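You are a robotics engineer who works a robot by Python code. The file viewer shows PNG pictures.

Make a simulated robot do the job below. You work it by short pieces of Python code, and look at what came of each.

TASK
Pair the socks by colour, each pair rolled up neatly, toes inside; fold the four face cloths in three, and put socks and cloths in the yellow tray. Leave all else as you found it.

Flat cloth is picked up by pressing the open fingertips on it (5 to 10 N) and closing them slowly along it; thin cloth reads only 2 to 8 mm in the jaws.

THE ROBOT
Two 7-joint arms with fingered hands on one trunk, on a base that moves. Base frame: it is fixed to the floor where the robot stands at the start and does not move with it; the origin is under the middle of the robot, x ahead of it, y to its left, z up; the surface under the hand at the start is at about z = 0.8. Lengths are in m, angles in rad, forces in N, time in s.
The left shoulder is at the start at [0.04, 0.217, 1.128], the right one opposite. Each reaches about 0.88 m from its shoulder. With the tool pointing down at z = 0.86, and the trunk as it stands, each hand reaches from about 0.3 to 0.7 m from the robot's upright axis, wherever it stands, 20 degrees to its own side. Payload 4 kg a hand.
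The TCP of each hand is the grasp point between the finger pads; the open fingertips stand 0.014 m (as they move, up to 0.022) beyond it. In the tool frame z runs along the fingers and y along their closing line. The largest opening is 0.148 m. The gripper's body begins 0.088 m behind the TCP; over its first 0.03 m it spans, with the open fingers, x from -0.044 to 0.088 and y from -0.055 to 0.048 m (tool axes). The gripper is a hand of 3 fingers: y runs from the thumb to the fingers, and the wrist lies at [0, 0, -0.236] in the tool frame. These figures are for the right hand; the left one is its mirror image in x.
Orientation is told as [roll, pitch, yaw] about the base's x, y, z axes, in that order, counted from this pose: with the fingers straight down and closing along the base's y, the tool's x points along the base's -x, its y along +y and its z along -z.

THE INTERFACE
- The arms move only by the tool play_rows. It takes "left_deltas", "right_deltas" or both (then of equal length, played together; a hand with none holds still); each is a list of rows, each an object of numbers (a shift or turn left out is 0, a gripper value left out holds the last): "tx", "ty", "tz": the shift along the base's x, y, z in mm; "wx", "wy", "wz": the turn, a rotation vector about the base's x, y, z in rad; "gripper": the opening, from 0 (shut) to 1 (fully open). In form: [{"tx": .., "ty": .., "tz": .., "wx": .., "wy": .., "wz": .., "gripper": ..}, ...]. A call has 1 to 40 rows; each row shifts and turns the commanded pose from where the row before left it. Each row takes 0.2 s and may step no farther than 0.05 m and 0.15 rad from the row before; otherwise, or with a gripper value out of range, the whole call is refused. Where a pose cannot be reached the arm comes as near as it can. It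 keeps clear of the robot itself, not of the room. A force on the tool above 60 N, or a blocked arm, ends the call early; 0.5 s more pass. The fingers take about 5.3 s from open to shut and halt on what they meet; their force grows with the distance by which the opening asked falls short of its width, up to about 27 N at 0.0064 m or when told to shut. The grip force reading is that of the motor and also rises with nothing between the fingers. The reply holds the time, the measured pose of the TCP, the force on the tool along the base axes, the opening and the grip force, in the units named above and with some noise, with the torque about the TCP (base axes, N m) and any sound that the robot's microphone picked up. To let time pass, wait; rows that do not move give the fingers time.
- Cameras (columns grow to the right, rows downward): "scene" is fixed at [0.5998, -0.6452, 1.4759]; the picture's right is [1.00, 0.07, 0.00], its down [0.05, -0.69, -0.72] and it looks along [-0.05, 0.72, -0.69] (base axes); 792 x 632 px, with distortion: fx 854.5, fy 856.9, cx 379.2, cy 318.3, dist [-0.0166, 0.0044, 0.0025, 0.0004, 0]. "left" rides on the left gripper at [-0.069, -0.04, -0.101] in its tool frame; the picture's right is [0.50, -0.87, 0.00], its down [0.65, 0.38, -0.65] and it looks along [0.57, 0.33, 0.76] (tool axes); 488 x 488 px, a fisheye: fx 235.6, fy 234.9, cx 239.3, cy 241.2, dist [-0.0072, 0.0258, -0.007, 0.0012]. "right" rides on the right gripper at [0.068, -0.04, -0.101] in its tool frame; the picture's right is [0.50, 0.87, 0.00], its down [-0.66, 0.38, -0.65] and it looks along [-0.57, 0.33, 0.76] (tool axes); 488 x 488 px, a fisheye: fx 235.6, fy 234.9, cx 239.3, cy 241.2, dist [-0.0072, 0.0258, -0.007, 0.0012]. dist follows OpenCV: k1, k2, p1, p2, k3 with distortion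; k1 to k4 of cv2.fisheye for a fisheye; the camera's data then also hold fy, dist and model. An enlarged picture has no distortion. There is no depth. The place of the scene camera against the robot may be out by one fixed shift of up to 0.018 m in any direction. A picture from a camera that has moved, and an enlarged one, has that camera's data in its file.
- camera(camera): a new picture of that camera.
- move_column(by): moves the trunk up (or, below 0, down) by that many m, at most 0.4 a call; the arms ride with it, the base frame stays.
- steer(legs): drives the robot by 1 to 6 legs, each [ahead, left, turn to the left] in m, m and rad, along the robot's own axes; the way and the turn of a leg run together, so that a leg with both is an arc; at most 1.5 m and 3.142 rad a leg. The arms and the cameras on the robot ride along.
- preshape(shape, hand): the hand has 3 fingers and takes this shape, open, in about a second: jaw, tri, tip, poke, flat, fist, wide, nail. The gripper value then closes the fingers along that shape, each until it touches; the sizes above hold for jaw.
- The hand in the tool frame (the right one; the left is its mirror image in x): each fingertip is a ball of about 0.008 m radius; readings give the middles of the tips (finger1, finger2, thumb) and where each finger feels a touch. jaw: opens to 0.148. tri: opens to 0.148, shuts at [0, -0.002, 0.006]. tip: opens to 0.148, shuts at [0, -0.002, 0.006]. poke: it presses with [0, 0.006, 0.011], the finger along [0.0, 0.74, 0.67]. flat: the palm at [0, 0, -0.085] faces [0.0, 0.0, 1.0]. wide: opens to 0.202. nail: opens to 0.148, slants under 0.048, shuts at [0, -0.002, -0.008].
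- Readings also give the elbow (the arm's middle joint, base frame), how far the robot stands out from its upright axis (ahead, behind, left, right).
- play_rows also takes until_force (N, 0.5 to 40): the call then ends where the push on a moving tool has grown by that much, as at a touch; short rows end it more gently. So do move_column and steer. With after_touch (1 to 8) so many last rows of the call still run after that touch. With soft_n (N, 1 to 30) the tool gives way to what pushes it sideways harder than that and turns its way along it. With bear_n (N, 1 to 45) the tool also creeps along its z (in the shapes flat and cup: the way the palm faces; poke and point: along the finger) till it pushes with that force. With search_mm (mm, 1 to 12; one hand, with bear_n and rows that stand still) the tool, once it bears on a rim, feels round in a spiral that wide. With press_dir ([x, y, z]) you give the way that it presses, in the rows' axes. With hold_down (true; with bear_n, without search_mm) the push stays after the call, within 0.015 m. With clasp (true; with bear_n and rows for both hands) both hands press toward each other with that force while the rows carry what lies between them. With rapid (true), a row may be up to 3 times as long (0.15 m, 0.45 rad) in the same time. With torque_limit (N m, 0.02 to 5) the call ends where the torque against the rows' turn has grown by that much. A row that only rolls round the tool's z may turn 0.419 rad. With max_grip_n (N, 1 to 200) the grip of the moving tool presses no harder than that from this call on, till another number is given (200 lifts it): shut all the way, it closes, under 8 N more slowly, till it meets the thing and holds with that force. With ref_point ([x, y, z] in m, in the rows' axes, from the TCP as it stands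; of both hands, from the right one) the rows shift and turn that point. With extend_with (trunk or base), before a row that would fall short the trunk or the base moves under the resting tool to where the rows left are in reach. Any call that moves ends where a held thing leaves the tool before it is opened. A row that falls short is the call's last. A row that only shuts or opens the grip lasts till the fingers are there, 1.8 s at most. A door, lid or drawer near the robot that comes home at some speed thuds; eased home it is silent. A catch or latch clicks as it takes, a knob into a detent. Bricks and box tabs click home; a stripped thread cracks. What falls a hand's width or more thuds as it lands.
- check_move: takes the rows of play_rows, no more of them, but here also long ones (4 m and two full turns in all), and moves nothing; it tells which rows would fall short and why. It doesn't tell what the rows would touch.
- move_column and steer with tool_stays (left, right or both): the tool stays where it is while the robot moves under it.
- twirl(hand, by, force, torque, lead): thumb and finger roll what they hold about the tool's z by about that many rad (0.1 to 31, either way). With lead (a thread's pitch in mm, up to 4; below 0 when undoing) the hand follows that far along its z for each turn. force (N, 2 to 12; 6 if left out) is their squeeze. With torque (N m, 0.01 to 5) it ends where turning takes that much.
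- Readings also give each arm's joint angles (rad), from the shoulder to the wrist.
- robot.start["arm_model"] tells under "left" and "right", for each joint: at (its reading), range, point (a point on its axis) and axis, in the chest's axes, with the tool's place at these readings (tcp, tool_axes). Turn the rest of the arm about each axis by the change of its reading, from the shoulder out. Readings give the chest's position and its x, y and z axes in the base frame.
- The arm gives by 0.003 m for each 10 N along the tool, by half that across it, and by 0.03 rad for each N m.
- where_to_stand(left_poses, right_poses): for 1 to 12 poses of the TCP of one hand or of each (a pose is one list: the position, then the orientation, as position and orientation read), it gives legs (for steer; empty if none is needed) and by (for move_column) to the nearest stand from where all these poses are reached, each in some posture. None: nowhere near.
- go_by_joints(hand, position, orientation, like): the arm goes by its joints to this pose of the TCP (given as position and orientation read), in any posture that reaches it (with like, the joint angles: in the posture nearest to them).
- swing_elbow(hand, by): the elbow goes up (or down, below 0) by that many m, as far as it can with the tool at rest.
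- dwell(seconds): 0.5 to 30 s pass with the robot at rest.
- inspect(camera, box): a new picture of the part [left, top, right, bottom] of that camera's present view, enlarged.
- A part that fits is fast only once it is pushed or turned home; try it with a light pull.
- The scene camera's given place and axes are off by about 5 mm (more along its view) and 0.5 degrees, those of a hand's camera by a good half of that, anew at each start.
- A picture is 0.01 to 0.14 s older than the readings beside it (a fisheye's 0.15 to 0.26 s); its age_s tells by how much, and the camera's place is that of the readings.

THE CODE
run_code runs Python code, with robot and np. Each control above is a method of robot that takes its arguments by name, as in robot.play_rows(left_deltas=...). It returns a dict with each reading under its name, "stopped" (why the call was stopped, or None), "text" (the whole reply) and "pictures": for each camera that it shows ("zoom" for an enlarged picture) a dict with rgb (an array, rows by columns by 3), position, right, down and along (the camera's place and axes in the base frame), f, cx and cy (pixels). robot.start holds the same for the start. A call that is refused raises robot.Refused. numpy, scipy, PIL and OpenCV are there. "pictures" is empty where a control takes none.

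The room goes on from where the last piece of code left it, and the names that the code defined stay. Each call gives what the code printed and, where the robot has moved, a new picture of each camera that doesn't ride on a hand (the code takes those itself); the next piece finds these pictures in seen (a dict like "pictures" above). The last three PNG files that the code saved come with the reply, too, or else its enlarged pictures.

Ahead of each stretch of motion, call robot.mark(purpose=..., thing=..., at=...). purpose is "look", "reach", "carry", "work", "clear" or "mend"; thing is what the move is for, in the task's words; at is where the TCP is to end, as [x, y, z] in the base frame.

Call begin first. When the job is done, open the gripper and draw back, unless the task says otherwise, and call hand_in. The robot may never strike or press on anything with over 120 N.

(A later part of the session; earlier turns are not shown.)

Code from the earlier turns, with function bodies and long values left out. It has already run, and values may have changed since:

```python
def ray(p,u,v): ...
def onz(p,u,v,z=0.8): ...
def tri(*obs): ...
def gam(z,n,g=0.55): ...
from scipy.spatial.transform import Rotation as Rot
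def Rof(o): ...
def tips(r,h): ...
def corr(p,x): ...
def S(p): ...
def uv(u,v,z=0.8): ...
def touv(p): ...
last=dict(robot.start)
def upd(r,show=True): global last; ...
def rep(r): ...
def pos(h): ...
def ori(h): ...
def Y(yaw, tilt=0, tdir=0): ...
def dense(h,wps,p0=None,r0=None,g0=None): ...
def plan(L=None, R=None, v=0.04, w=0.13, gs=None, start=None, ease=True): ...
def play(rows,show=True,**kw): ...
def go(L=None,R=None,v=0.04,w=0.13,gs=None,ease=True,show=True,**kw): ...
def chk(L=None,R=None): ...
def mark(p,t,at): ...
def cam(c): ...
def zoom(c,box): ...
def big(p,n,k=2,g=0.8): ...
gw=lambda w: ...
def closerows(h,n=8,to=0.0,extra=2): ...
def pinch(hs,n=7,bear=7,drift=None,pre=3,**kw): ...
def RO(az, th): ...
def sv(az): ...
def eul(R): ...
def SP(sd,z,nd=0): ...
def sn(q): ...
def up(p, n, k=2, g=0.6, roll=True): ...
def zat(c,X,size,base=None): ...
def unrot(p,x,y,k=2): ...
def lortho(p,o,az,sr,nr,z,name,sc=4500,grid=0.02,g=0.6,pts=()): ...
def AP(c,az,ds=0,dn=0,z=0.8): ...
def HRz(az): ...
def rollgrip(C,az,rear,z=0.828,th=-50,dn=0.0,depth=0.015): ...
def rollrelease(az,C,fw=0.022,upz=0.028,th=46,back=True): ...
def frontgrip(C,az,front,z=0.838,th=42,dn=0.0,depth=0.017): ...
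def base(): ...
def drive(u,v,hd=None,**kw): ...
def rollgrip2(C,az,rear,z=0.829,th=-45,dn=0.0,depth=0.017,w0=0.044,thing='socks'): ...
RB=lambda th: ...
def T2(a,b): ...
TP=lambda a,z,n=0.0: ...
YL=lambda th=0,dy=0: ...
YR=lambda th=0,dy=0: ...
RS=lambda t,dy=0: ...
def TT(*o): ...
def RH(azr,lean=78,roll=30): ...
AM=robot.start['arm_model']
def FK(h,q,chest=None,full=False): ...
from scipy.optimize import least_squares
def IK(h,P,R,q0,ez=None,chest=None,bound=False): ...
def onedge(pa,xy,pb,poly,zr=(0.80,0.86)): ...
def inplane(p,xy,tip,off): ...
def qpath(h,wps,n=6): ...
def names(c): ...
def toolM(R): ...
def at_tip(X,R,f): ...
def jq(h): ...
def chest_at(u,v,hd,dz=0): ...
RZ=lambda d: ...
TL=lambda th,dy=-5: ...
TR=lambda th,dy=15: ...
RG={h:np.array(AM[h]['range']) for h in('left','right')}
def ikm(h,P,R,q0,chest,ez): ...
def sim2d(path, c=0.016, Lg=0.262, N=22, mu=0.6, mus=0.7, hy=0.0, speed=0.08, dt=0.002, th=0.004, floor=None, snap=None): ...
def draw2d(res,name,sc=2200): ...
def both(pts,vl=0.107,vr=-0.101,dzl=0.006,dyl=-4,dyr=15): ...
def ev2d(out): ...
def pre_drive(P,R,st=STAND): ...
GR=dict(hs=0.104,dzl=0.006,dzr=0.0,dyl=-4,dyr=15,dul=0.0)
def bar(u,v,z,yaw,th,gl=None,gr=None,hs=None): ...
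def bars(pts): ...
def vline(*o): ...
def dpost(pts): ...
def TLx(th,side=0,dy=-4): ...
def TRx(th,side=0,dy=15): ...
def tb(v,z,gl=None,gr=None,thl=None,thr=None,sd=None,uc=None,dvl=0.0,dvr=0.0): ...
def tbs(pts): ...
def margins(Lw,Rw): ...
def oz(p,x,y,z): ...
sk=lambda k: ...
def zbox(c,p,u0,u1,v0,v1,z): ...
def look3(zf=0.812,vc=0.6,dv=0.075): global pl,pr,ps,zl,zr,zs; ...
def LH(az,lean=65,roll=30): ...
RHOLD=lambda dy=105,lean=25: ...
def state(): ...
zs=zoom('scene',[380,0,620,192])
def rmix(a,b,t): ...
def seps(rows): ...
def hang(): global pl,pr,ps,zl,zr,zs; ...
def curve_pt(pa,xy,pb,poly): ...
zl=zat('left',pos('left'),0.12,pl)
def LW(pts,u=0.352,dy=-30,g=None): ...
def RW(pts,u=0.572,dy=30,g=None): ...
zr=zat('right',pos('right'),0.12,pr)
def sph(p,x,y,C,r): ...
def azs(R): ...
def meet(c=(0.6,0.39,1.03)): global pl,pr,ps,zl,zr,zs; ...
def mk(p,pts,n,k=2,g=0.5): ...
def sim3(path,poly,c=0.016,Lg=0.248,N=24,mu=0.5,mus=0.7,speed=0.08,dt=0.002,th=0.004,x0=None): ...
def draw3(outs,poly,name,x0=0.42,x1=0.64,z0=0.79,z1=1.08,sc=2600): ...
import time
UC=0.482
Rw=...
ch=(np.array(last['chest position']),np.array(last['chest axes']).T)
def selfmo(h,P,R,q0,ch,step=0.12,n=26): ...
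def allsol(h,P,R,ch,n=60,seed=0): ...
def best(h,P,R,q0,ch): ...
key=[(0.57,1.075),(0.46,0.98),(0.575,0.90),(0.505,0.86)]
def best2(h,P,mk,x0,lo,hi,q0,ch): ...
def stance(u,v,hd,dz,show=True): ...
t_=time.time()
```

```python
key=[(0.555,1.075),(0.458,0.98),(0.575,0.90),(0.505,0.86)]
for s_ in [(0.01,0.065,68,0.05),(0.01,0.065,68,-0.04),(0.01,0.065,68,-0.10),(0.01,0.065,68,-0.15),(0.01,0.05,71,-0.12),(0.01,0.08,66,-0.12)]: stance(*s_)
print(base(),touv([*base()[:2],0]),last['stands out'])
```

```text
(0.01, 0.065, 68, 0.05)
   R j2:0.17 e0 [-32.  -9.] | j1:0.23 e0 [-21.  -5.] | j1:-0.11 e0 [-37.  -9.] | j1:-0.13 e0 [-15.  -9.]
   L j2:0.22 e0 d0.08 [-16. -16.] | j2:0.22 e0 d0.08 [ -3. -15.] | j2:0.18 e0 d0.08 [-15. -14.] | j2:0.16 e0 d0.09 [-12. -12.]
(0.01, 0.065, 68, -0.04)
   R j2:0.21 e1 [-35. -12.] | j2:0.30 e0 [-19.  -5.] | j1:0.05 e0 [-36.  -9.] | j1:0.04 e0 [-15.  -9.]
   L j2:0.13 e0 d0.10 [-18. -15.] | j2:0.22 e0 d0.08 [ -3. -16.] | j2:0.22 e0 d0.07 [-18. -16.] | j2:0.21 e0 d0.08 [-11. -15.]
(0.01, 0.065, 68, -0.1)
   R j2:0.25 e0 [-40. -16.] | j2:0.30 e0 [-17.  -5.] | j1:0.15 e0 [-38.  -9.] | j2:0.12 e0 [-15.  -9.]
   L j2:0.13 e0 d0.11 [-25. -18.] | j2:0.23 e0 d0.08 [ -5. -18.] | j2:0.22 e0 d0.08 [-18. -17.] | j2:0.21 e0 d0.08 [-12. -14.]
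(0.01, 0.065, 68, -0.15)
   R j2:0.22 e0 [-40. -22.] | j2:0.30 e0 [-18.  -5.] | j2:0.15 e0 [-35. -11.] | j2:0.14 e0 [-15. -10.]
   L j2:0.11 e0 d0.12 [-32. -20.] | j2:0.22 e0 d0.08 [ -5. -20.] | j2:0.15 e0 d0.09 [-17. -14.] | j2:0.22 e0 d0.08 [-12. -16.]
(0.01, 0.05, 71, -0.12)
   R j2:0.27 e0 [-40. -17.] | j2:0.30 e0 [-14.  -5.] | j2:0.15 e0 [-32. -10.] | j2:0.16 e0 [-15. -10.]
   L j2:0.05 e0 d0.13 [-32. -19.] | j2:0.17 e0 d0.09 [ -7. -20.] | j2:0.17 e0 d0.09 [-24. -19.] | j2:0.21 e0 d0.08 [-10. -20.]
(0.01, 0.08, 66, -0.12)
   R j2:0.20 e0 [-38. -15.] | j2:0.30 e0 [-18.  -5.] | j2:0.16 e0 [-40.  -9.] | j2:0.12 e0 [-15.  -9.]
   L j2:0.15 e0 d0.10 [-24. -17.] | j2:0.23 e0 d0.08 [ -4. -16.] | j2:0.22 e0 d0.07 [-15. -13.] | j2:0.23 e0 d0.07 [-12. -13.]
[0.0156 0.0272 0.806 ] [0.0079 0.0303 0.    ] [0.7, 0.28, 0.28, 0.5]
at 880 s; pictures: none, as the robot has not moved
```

```python
c2=chest_at(0.008,0.065,68,0.05)
for h in('left','right'):
    q,e,pts,mg=best(h,pos(h),ori(h),jq(h),c2);print(h,q.round(2),e,mg.min(),dpost(pts))
mark('carry','red face cloth',pos('left'))
r=drive(0.008,0.065,68,tool_stays='both');state()
```

```text
left [ 1.97 -0.38 -1.57  0.87 -2.26  2.12  1.05] 0.0001228257627465677 0.017725629564937895 0.1241882057974253
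right [-0.85  2.27  0.96  1.54 -1.72  1.38  0.02] 1.4641981167642798e-06 0.29569368742333113 0.5092961810184718
t=881.3 stop=None
 l p=[0.4788, 0.3708, 1.1304] o=[-0.35, 0.05, 3.04] F=[3.2, -0.8, -0.2] w=0.0162 gf=26.8
 r p=[0.6696, 0.3195, 1.1306] o=[-0.44, 0.03, 2.65] F=[-0.2, 1.2, 0.5] w=0.0182 gf=27.4 | stops so far: 1 ; cut short: leg 1
base [0.0088 0.0597 0.    ] 66.36513110518251 [0.65, 0.28, 0.28, 0.55]
L [0.365 0.483 1.13 ] R [0.562 0.484 1.131] post 0.137 [ 2.13 -0.35 -1.87  0.92 -1.8   1.88  1.18] [-0.92  2.3   1.07  1.51 -1.77  1.43  0.  ]
at 882 s; pictures: scene
```

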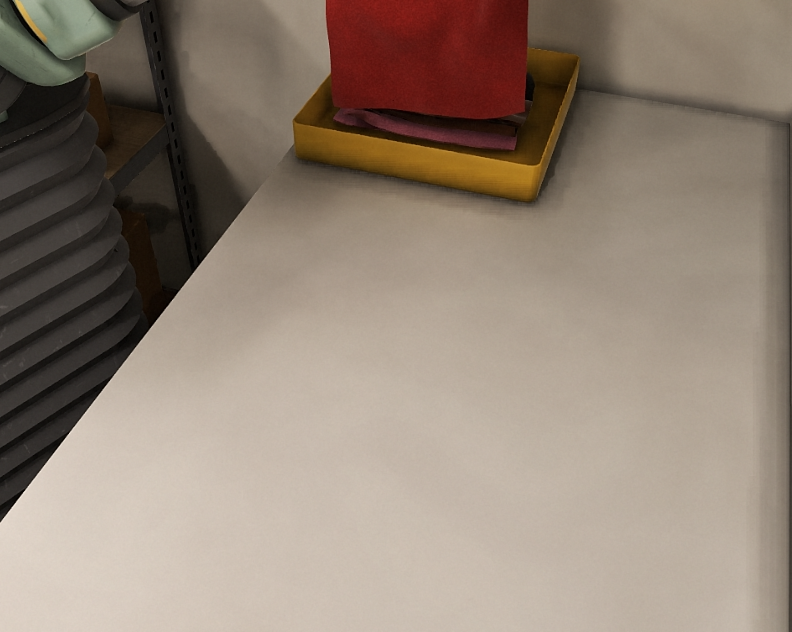

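```python
print(r['text'][-400:])
for dz in(0.05,-0.12,-0.16): stance(0.0088,0.0597,66.4,dz)
def tc(v,z,thl,sl,thr,sr,dvr=0,dzr=None,gl=None,gr=None,dvl=0):
    dzr=GR['dzr'] if dzr is None else dzr
    return (uv(UC-GR['hs'],v+dvl,z),TLx(thl,sl,GR['dyl']),gl),(uv(UC+GR['hs'],v+dvr,z+dzr),TRx(thr,sr,GR['dyr']),gr)
def tcs(pts):
    o=[tc(*p) for p in pts];return [a for a,b in o],[b for a,b in o]
Lw,Rw=tcs([(0.53,1.118,-20,-10,-32,-10),(0.562,1.094,-20,-12,-36,-11,-0.006),(0.564,1.073,-20,-12,-36,-11,-0.006),(0.547,1.056,-19,-11,-33,-10,-0.004),(0.511,1.043,-17,-10,-28,-9,0),(0.478,1.022,-15,-9,-23,-8,0.002),(0.461,0.998,-13,-8,-21,-7,0.002),(0.458,0.980,-12,-8,-20,-7,0.002)])
margins(Lw,Rw)
rows=plan(Lw,Rw,v=[0.025,0.018,0.012,0.012,0.013,0.013,0.012,0.01],w=0.1);print(len(rows['left_deltas']),robot.check_move(**rows)['text'])
```

```text
]
right_joint angles: [-0.916, 2.302, 1.066, 1.511, -1.77, 1.429, 0.005]
right_elbow: [0.5519, -0.041, 1.325]
trunk travel left (down, up): [-0.347, 0.158]
robot x, y, heading: [0.0241, 0.0553, 0.893]
stands out: [0.65, 0.28, 0.28, 0.55]
chest position: [0.0295, 0.0557, 1.1757]
chest axes: [[0.6281, 0.7781, -0.0042], [-0.7781, 0.6281, 0.003], [0.0049, 0.0014, 1.0]]
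stops so far: 1
cut short: leg 1
(0.0088, 0.0597, 66.4, 0.05)
   R j2:0.16 e0 [-38.  -9.] | j1:0.22 e0 [-28.  -7.] | j1:-0.15 e0 [-38. -10.] | j1:-0.16 e0 [-15. -10.]
   L j2:0.20 e0 d0.09 [-14. -13.] | j2:0.22 e0 d0.08 [ -5. -13.] | j2:0.24 e0 d0.08 [-14. -16.] | j2:0.18 e0 d0.09 [-12. -12.]
(0.0088, 0.0597, 66.4, -0.12)
   R j2:0.18 e0 [-40. -20.] | j2:0.30 e0 [-23.  -6.] | j2:0.11 e1 [-38. -10.] | j2:0.08 e0 [-15. -11.]
   L j2:0.17 e0 d0.10 [-30. -19.] | j2:0.25 e0 d0.08 [ -6. -18.] | j2:0.24 e0 d0.08 [-21. -16.] | j2:0.20 e1 d0.09 [-13. -11.]
(0.0088, 0.0597, 66.4, -0.16)
   R j2:0.15 e0 [-39. -22.] | j2:0.30 e0 [-24.  -6.] | j2:0.13 e1 [-39. -11.] | j2:0.09 e0 [-15. -12.]
   L j2:0.13 e0 d0.12 [-36. -20.] | j2:0.22 e0 d0.09 [ -8. -18.] | j2:0.22 e0 d0.09 [-18. -16.] | j2:0.24 e0 d0.08 [-11. -15.]
   l j2:0.16 d0.11 | j2:0.19 d0.10 | j2:0.20 d0.10 | j2:0.20 d0.10 | j2:0.19 d0.10 | j2:0.17 d0.10 | j2:0.16 d0.10 | j2:0.16 d0.10
   r j2:0.18 | j2:0.14 | j2:0.13 | j2:0.14 | j2:0.18 | j1:0.18 | j1:0.18 | j1:0.15
21 every row is in reach
left fingertips at the last pose, as now bent (base frame): [[0.485, 0.338, 0.977], [0.495, 0.339, 0.978], [0.49, 0.355, 0.979]]
right fingertips at the last pose, as now bent (base frame): [[0.686, 0.286, 0.952], [0.672, 0.296, 0.952], [0.687, 0.303, 0.956]]
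at 886 s; pictures: scene
```

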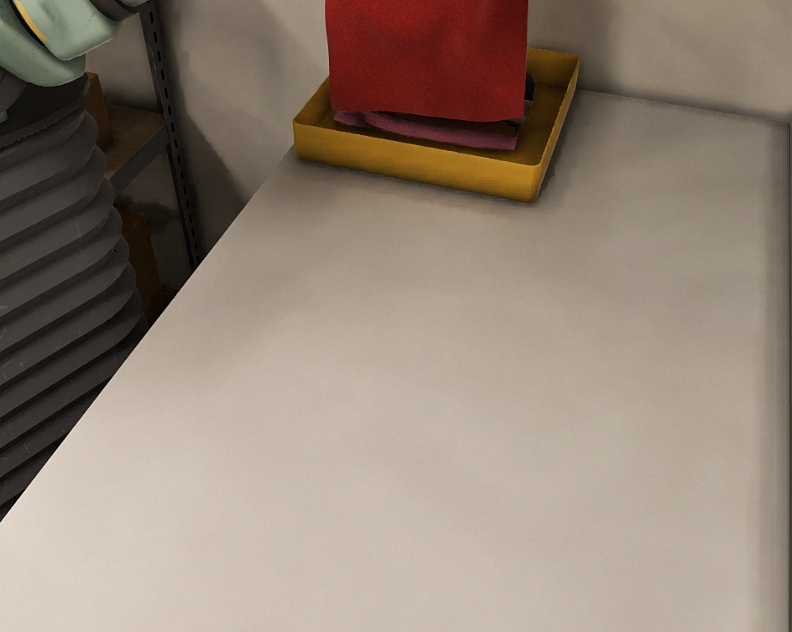

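```python
mark('work','red face cloth',Lw[1][0])
r=go(Lw[:2],Rw[:2],v=[0.022,0.016],w=0.1);robot.dwell(seconds=0.5)
hang()
```

```text
t=888.3 stop=None
 l p=[0.5169, 0.4416, 1.0935] o=[-0.31, 0.26, 3.04] F=[3.4, -1.9, 0.2] w=0.0162 gf=27.3
 r p=[0.7034, 0.3864, 1.07] o=[-0.65, 0.03, 2.67] F=[-0.6, -0.1, 0.3] w=0.0181 gf=27.1 | left joints allow a turn about the tool's z of: [4.189, -1.745] ; right joints allow a turn about the tool's z of: [2.793, -3.142] ; stops so far: 1
L [0.383 0.562 1.094] R [0.578 0.557 1.07 ] post 0.101 [ 1.97 -0.22 -1.82  0.94 -1.88  1.59  1.3 ] [-1.04  2.36  0.93  1.47 -1.74  0.91  0.23]
at 889 s; pictures: scene, a.png, b.png, c.png
```

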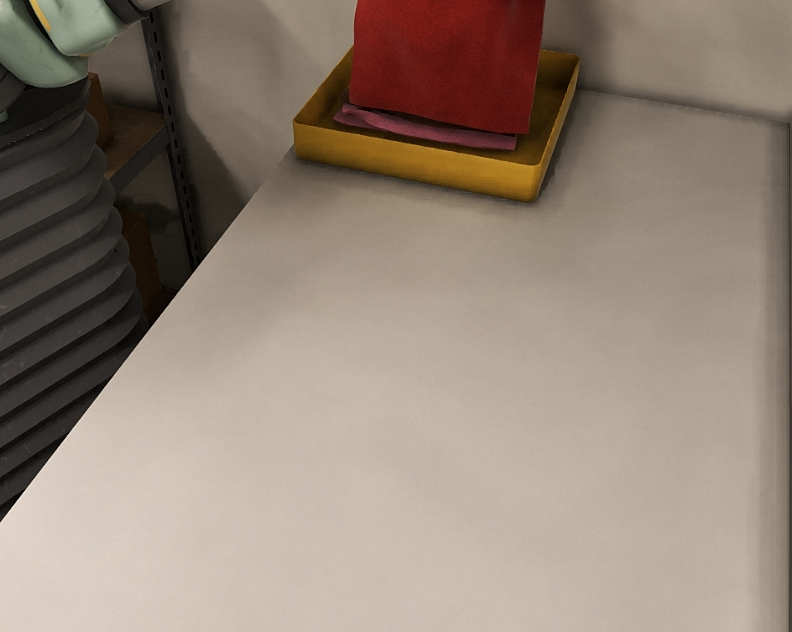

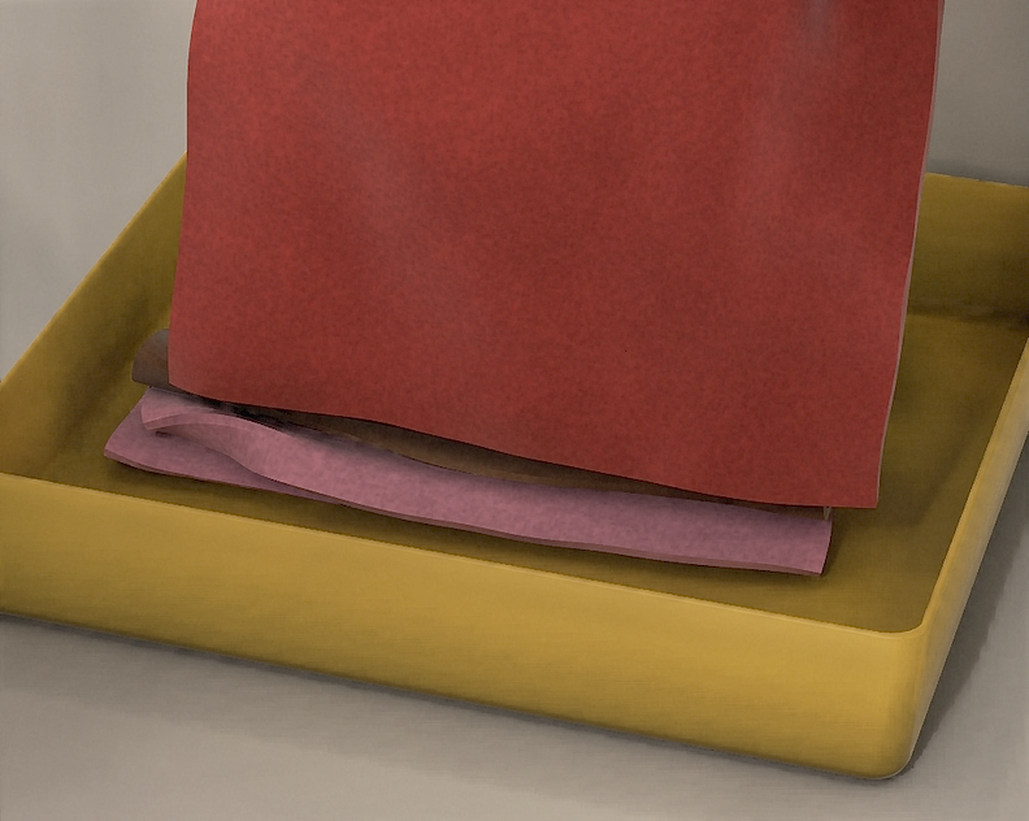

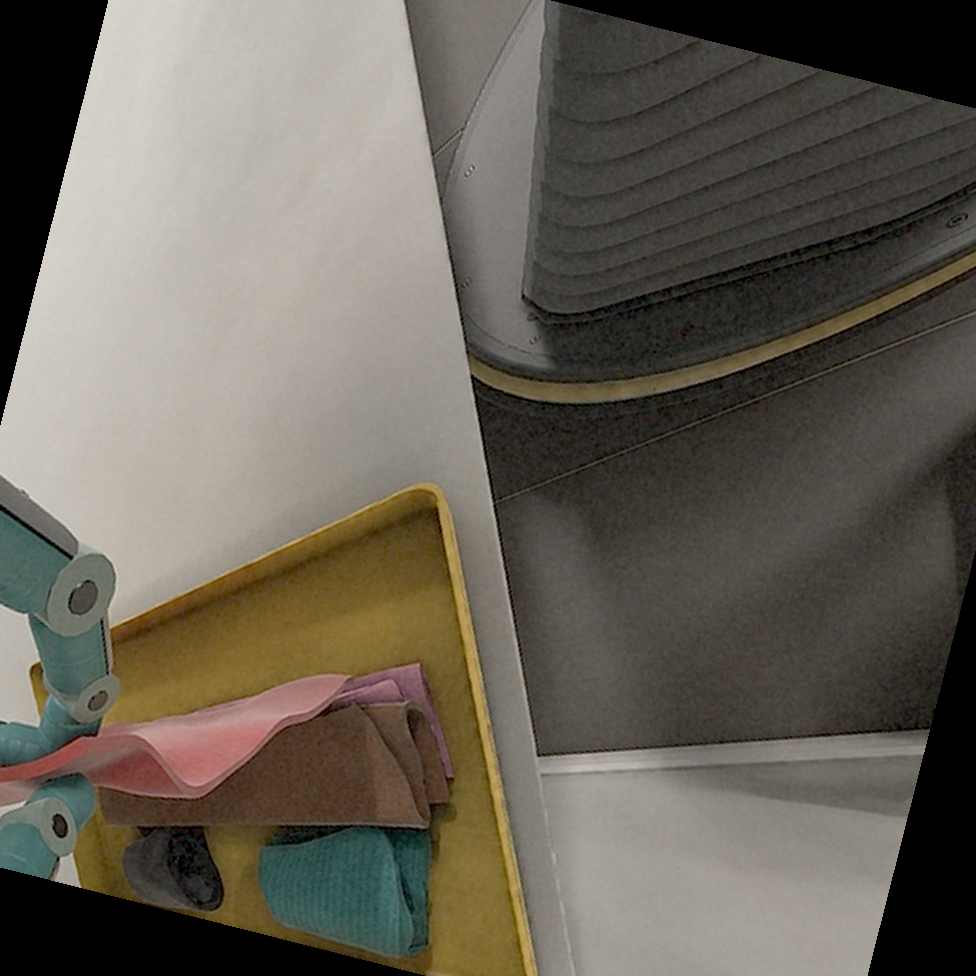

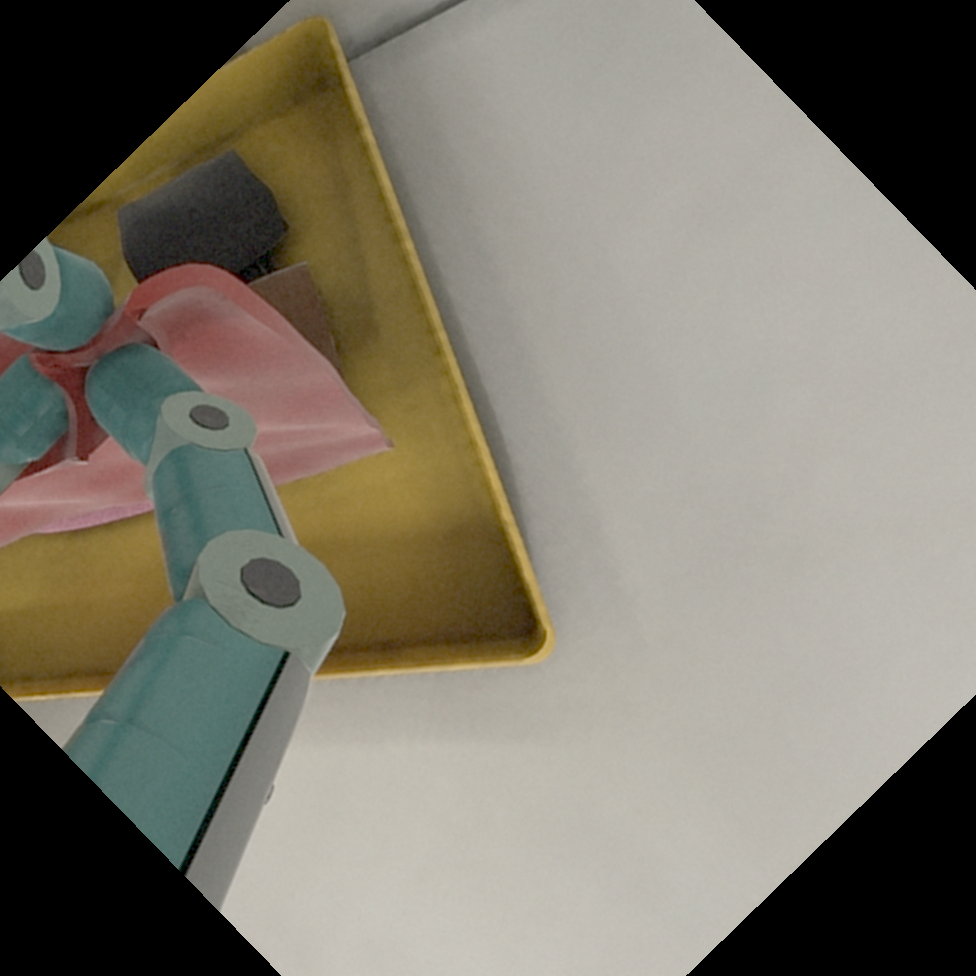

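```python
BL=TT((zs,169/1.3,383/1.3),(zl,350,677))
BR=TT((zs,877/1.3,507/1.3),(zr,393,446))
for x,y in((260,405),(350,417),(500,450),(650,482),(780,502)):
    print(touv(onz(zs,x/1.3,y/1.3,0.848)).round(3))
```

```text
[0.3484 0.5626 0.8505] [0.0012 0.0012] d 0.245
[0.6113 0.5624 0.8476] [0.0001 0.0001] d 0.335
[0.383 0.561 0.848]
[0.417 0.563 0.848]
[0.475 0.558 0.848]
[0.532 0.553 0.848]
[0.578 0.554 0.848]
at 889 s; pictures: none, as the robot has not moved
```

```python
UC=0.476
Lw,Rw=tcs([(0.570,1.072,-20,-12,-36,-11,-0.003),(0.553,1.054,-19,-11,-33,-10,-0.002),(0.514,1.040,-17,-10,-28,-9,0),(0.479,1.019,-15,-9,-23,-8,0.002),(0.462,0.995,-13,-8,-21,-7,0.002),(0.459,0.977,-12,-8,-20,-7,0.002)])
rows=plan(Lw,Rw,v=[0.011,0.011,0.012,0.012,0.011,0.009],w=0.1);t=robot.check_move(**rows)['text'];print(t[:200])
if 'every row' in t:
    mark('work','red face cloth',Lw[-1][0]);r=play(rows);look3(0.81,0.53)
```

```text
every row is in reach
left fingertips at the last pose, as now bent (base frame): [[0.48, 0.341, 0.975], [0.49, 0.342, 0.976], [0.485, 0.358, 0.976]]
right fingertips at the last pose, as now bent (ba
t=893.3 stop=None
 l p=[0.4845, 0.3452, 0.9767] o=[-0.18, 0.18, 3.05] F=[5.5, -1.4, -0.4] w=0.0162 gf=27.1
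 r p=[0.6762, 0.2947, 0.9514] o=[-0.37, 0.03, 2.63] F=[-4.0, 1.8, 1.8] w=0.0182 gf=26.9 | left joints allow a turn about the tool's z of: [4.538, -1.745] ; right joints allow a turn about the tool's z of: [2.618, -3.142] ; stops so far: 1
L [0.377 0.46  0.977] R [0.575 0.462 0.951] post 0.101 [ 1.82 -0.24 -1.83  1.24 -1.93  1.52  1.63] [-1.06  2.3   0.73  1.63 -1.72  0.94  0.28]
at 893 s; pictures: scene, a.png, b.png, c.png
```

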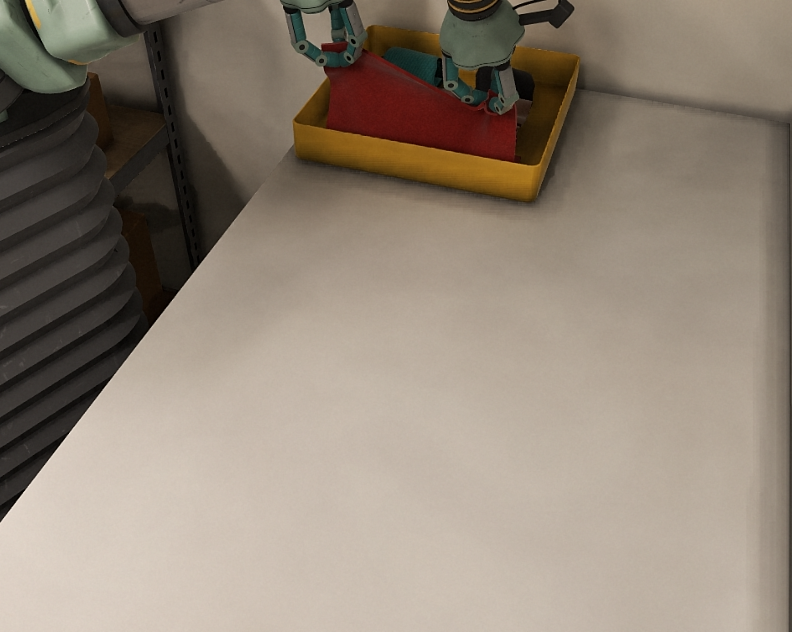

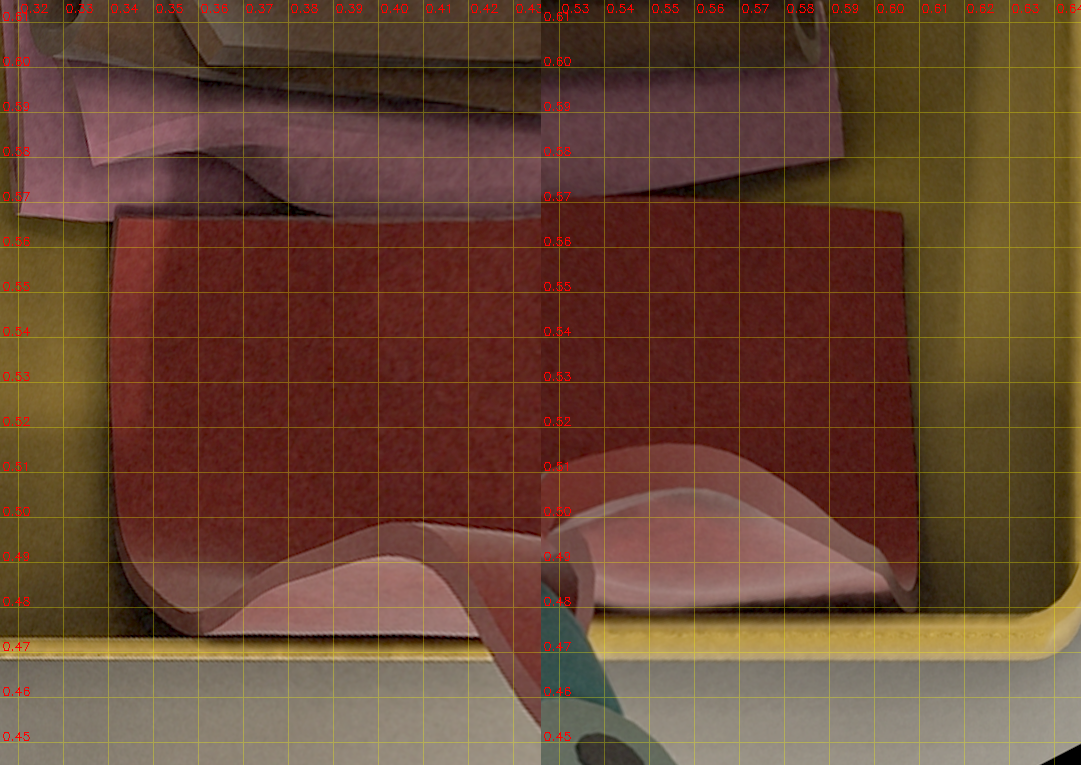

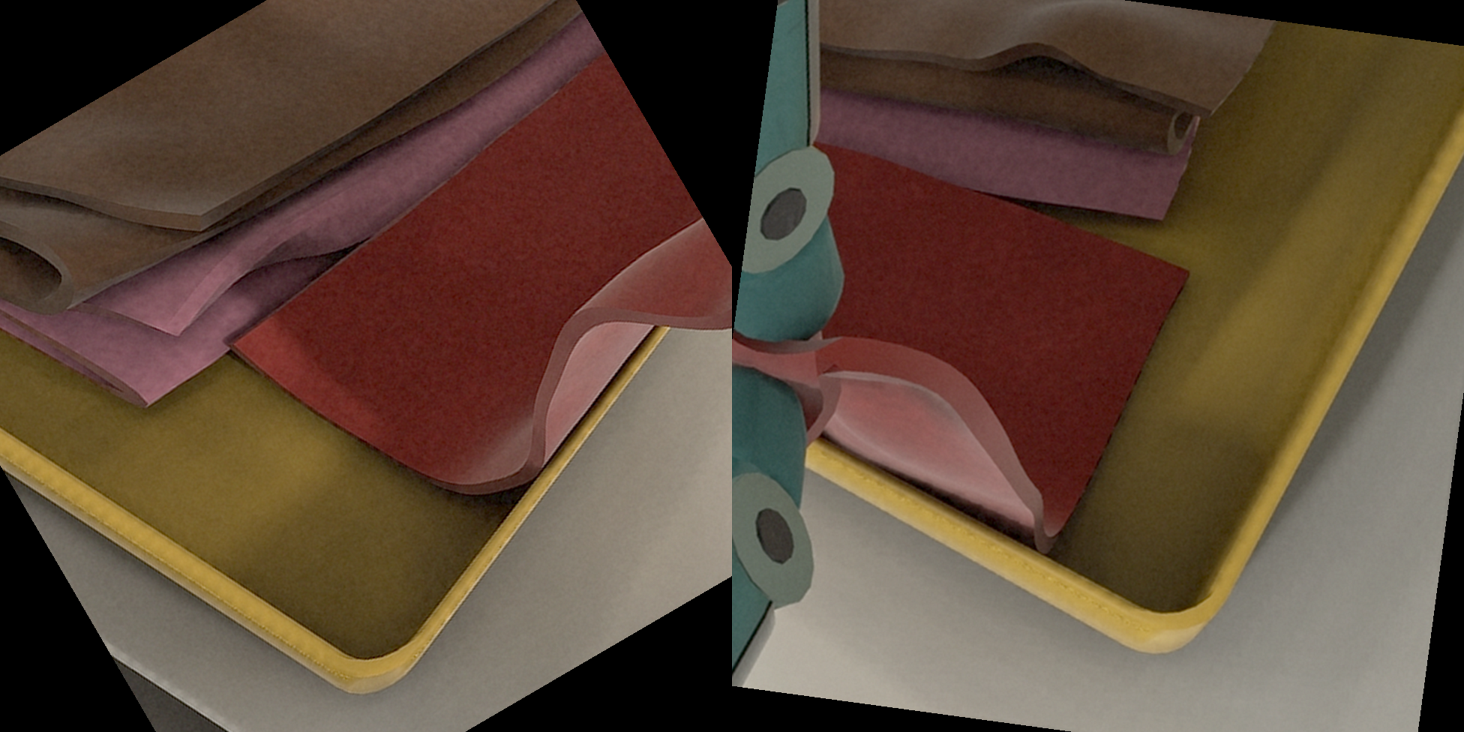

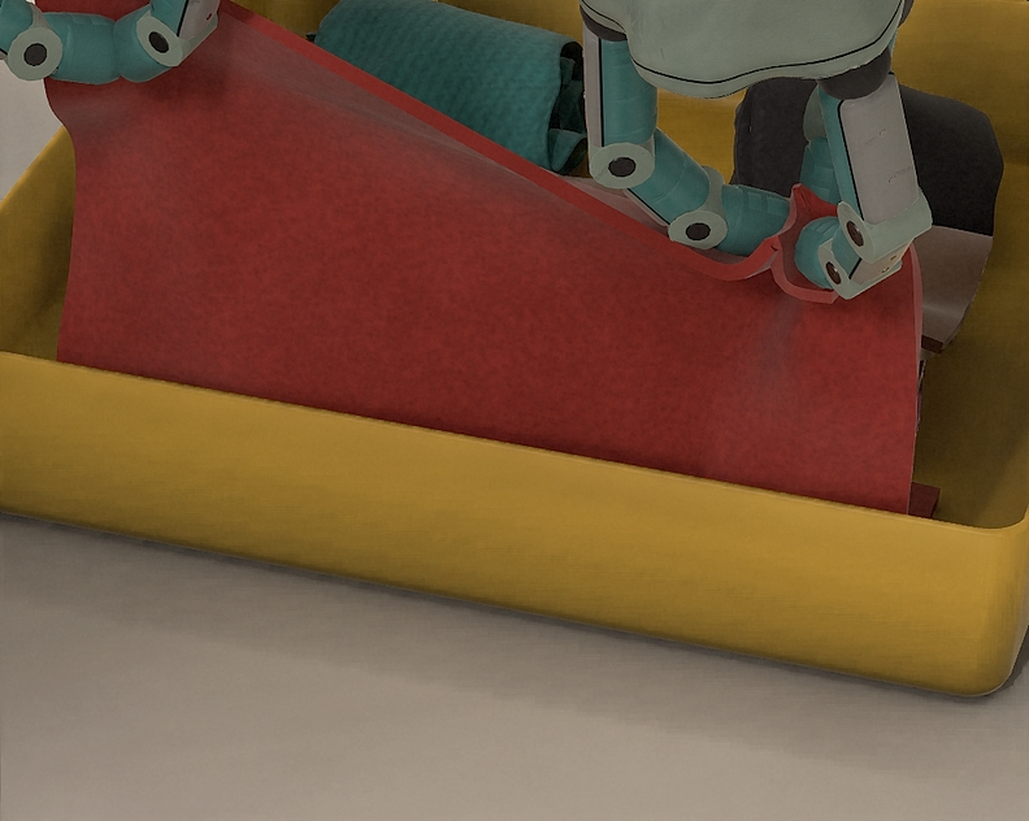

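```python
poly2=[(0.3,0.8),(0.462,0.8),(0.462,0.858),(0.471,0.858),(0.474,0.803),(0.56,0.803),(0.57,0.806),(0.575,0.815),(0.585,0.822),(0.59,0.845),(0.7,0.85)]
def init3(xe,hand,Lg,N=24,xw=0.478,zf=0.805,r=0.02):
    P=np.array([hand,(xw,0.87),(xw,zf+r)]+[(xw+r-r*np.cos(a),zf+r-r*np.sin(a)) for a in np.linspace(0.2,np.pi/2,6)]+[(0.7,zf)])
    s=np.r_[0,np.cumsum(np.linalg.norm(np.diff(P,axis=0),axis=1))];t=np.linspace(0,Lg,N+1)
    return np.c_[np.interp(t,s,P[:,0]),np.interp(t,s,P[:,1])]
x0=init3(0.567,(0.462,0.972),0.245);print(x0[-1])
p2=[(0.462,0.972,-12),(0.462,0.972,-12),(0.49,0.968,-15),(0.54,0.942,-20),(0.568,0.905,-22),(0.568,0.888,-22),(0.545,0.872,-15),(0.508,0.856,-12)]
outs=[sim3(p2,poly2,c=c,speed=0.06,Lg=0.245,x0=x0) for c in(0.013,0.017,0.021)];draw3(outs,poly2,'a.png',z1=1.0)
c2=chest_at(0.0088,0.0597,66.4,-0.12)
for h in('left','right'):
    q,e,pts,mg=best(h,pos(h),ori(h),jq(h),c2);print(h,q.round(2),e,mg.min(),dpost(pts))
```

```text
[0.56342924 0.805     ]
left [ 2.01 -0.28 -1.57  0.97 -2.    1.93  1.23] 6.752854031975374e-05 0.12535984375092396 0.11114030937219374
right [-0.87  2.3   0.94  1.48 -1.68  1.43 -0.07] 1.2959886798386411e-05 0.26316562522129683 0.5176521032508223
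at 893 s; pictures: a.png
```

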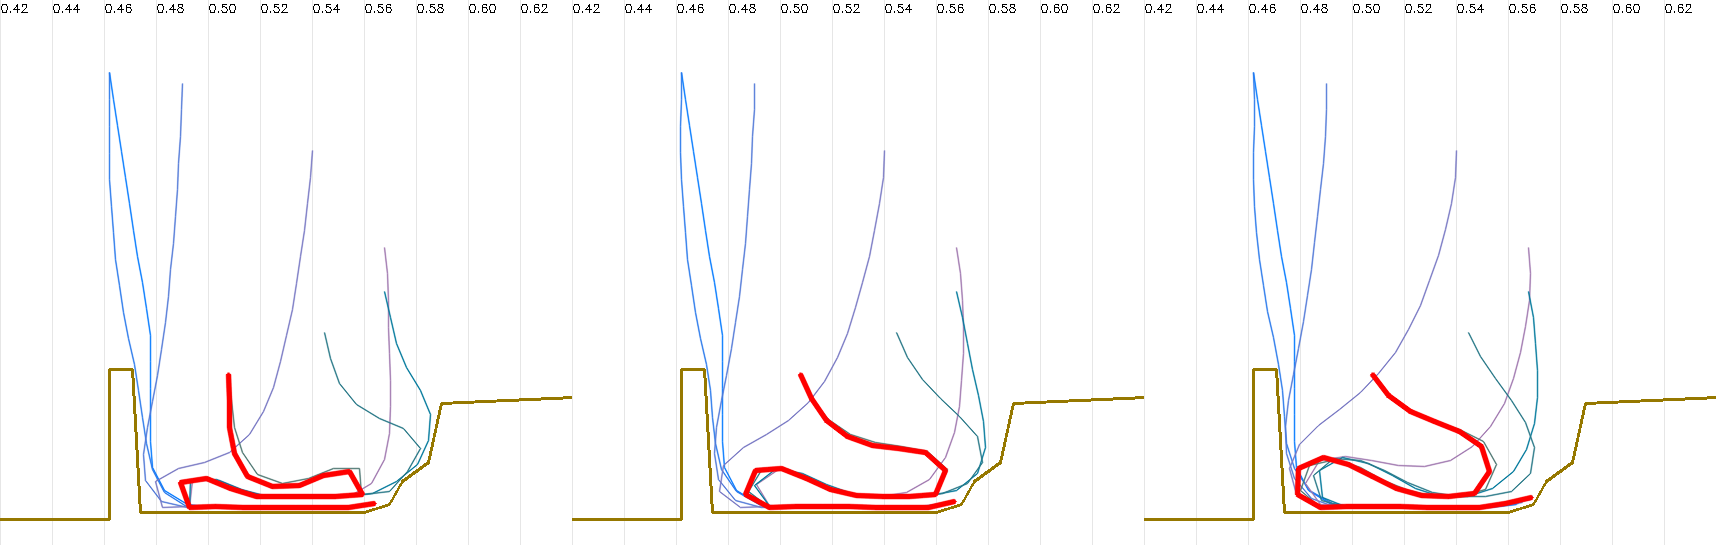

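```python
mark('work','red face cloth',pos('left'))
r=upd(robot.move_column(by=-0.17,tool_stays='both'));state();print(touv(last['chest position']))
GR['hs']=0.098
Lw,Rw=tcs([(0.488,0.966,-14,-10,-26,-8,0,-0.024),(0.538,0.938,-18,-12,-34,-10,-0.005,-0.023),(0.567,0.902,-20,-12,-38,-11,-0.003,-0.022),(0.568,0.887,-20,-12,-38,-11,0.002,-0.02)])
margins(Lw,Rw)
rows=plan(Lw,Rw,v=[0.011,0.012,0.011,0.008],w=0.1);t=robot.check_move(**rows)['text'];print(t[:400])
if 'every row' in t:
    mark('work','red face cloth',Lw[-1][0]);r=play(rows);look3(0.815,0.53)
```

```text
t=896.6 stop=None
 l p=[0.4844, 0.3447, 0.9772] o=[-0.18, 0.18, 3.05] F=[4.8, -0.8, -0.8] w=0.0162 gf=26.9
 r p=[0.6756, 0.2939, 0.9517] o=[-0.37, 0.03, 2.63] F=[-3.2, 1.6, 1.4] w=0.0182 gf=27.3 | stops so far: 1
L [0.377 0.46  0.977] R [0.575 0.461 0.952] post 0.117 [ 2.11 -0.27 -1.73  1.   -1.76  1.79  1.29] [-0.77  2.35  0.77  1.49 -1.54  1.32 -0.05]
[0.0127 0.0615 1.0071]
   l j2:0.16 d0.10 | j2:0.20 d0.09 | j2:0.22 d0.09 | j2:0.22 d0.09
   r j2:0.25 | j2:0.20 | j1:0.13 | j1:0.11
every row is in reach
left fingertips at the last pose, as now bent (base frame): [[0.509, 0.446, 0.884], [0.519, 0.447, 0.886], [0.514, 0.462, 0.888]]
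right fingertips at the last pose, as now bent (base frame): [[0.712, 0.394, 0.862], [0.698, 0.404, 0.863], [0.711, 0.409, 0.871]]
t=900.2 stop=None
 l p=[0.5133, 0.4497, 0.8872] o=[-0.3, 0.27, 3.05] F=[4.3, -0.9, 0.2] w=0.0162 gf=27.2
 r p=[0.7033, 0.4001, 0.8669] o=[-0.69, 0.02, 2.67] F=[-1.1, -0.1, 0.4] w=0.0181 gf=26.8 | left joints allow a turn about the tool's z of: [4.363, -1.745] ; right joints allow a turn about the tool's z of: [2.618, -3.316] ; stops so far: 1
L [0.377 0.568 0.887] R [0.574 0.57  0.867] post 0.091 [ 1.91 -0.19 -1.83  1.01 -1.92  1.52  1.38] [-1.08  2.39  0.87  1.47 -1.74  0.76  0.35]
at 900 s; pictures: scene, a.png, b.png, c.png
```

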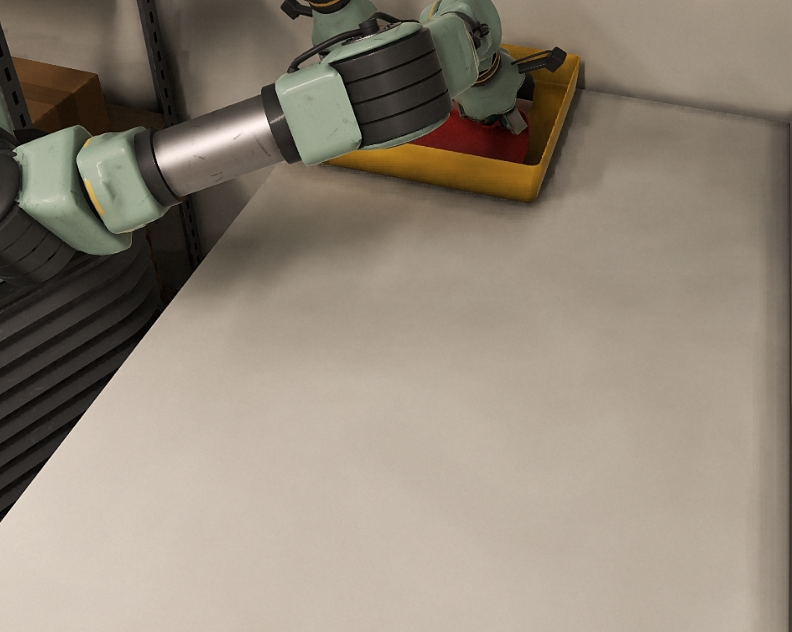

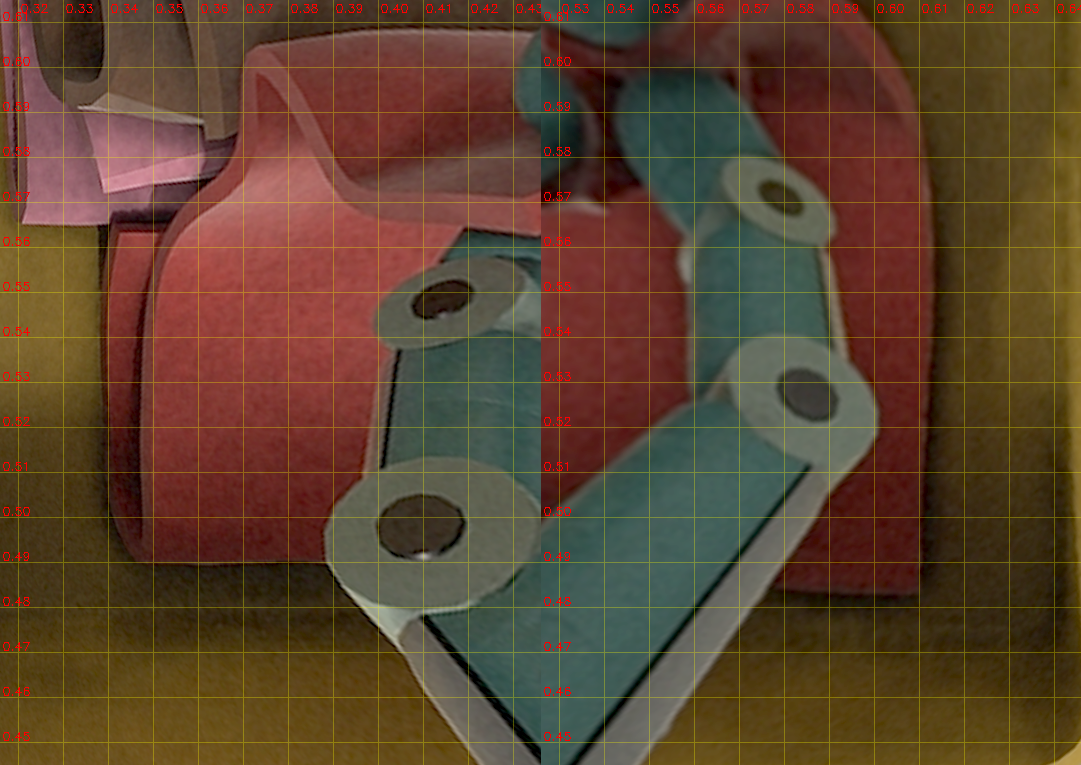

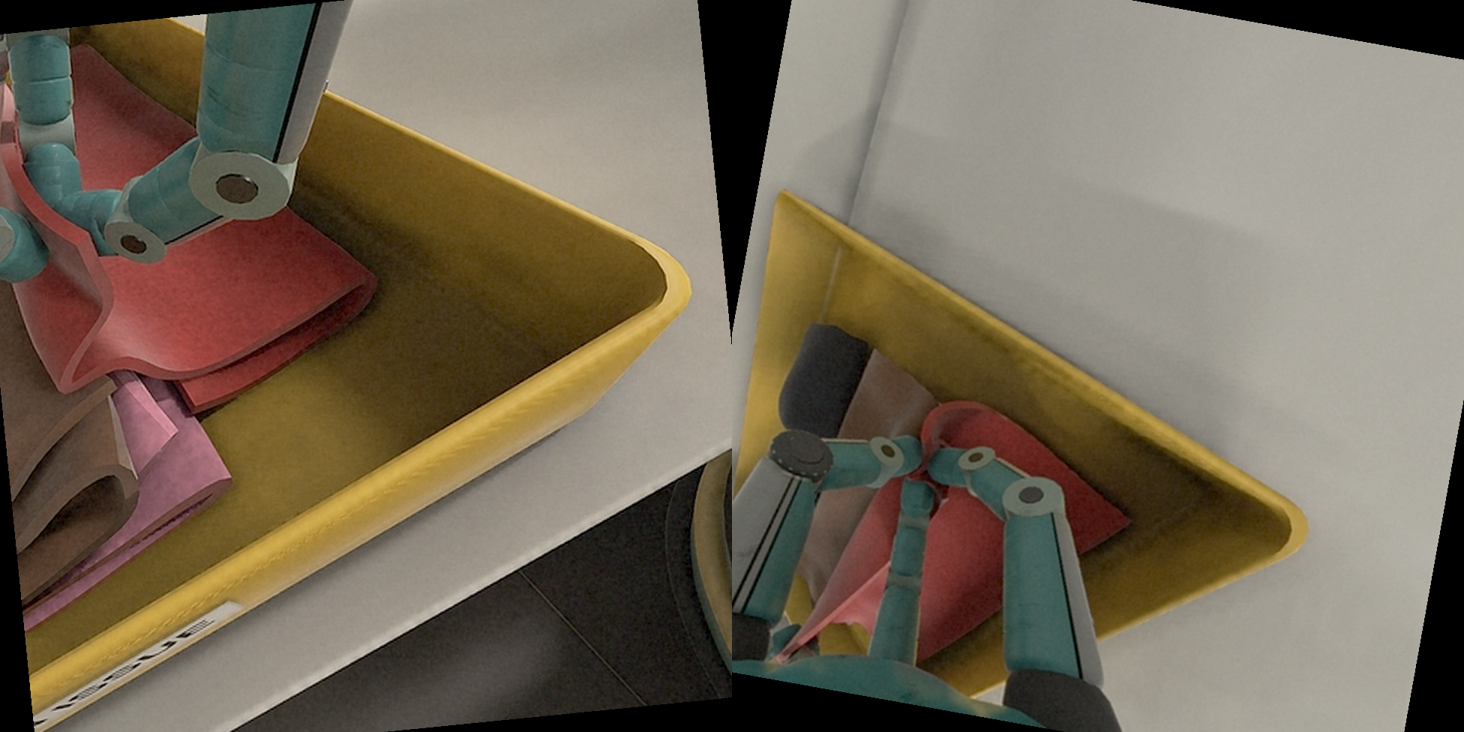

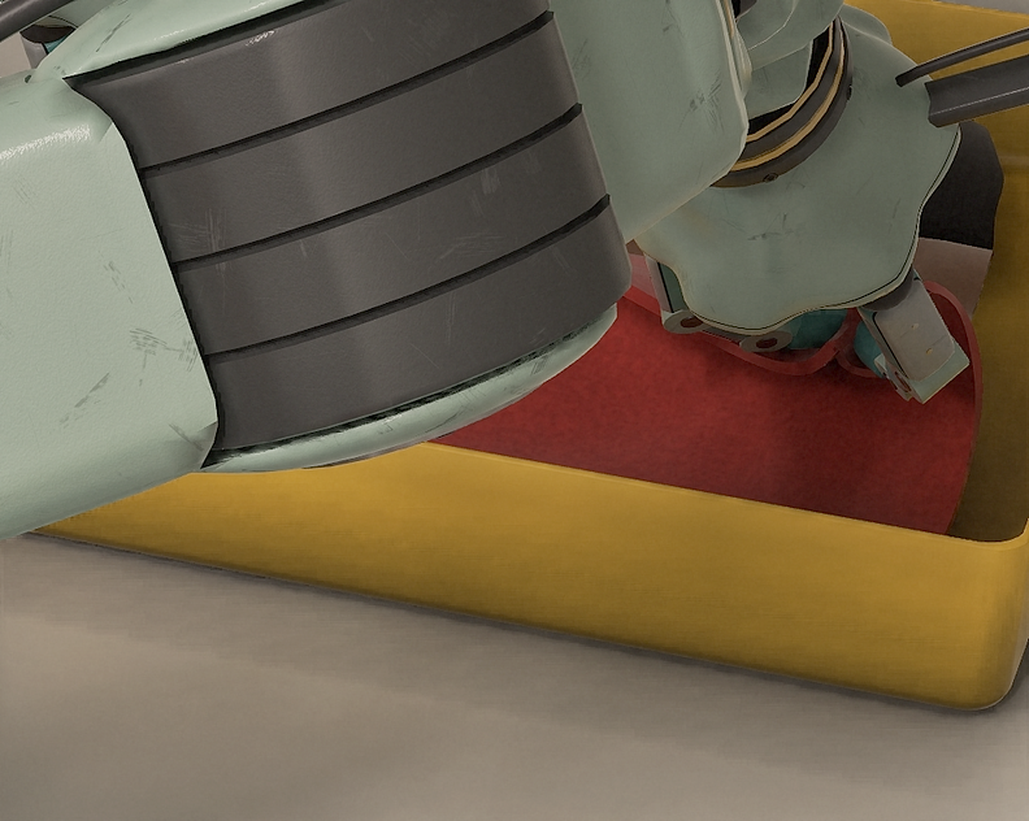

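```python
Lw,Rw=tcs([(0.545,0.872,-20,-12,-30,-11,0.007,-0.016),(0.524,0.856,-18,-11,-23,-11,0.012,-0.008),(0.512,0.849,-16,-10,-19,-11,0.016,-0.004)])
margins(Lw,Rw)
rows=plan(Lw,Rw,v=0.008,w=0.08);t=robot.check_move(**rows)['text'];print(t[:400])
if 'every row' in t:
    mark('work','red face cloth',Lw[-1][0]);r=play(rows);look3(0.82,0.53)
```

```text
l j2:0.23 d0.09 | j2:0.22 d0.09 | j2:0.21 d0.09
   r j1:0.10 | j1:0.09 | j2:0.07
every row is in reach
left fingertips at the last pose, as now bent (base frame): [[0.495, 0.392, 0.846], [0.505, 0.392, 0.848], [0.5, 0.407, 0.849]]
right fingertips at the last pose, as now bent (base frame): [[0.7, 0.352, 0.842], [0.687, 0.362, 0.84], [0.702, 0.369, 0.846]]
t=902.9 stop=None
 l p=[0.4987, 0.3955, 0.8487] o=[-0.25, 0.22, 3.05] F=[2.7, -0.4, 0.5] w=0.0162 gf=27.3
 r p=[0.6932, 0.3592, 0.8443] o=[-0.37, 0.11, 2.63] F=[0.1, 1.4, 1.1] w=0.0181 gf=27.0 | left joints allow a turn about the tool's z of: [4.538, -1.571] ; right joints allow a turn about the tool's z of: [2.793, -2.967] ; stops so far: 1
L [0.378 0.512 0.849] R [0.575 0.528 0.844] post 0.094 [ 1.88 -0.21 -1.83  1.14 -1.92  1.53  1.51] [-1.04  2.5   0.76  1.38 -1.6   1.08  0.12]
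at 903 s; pictures: scene, a.png, b.png, c.png
```

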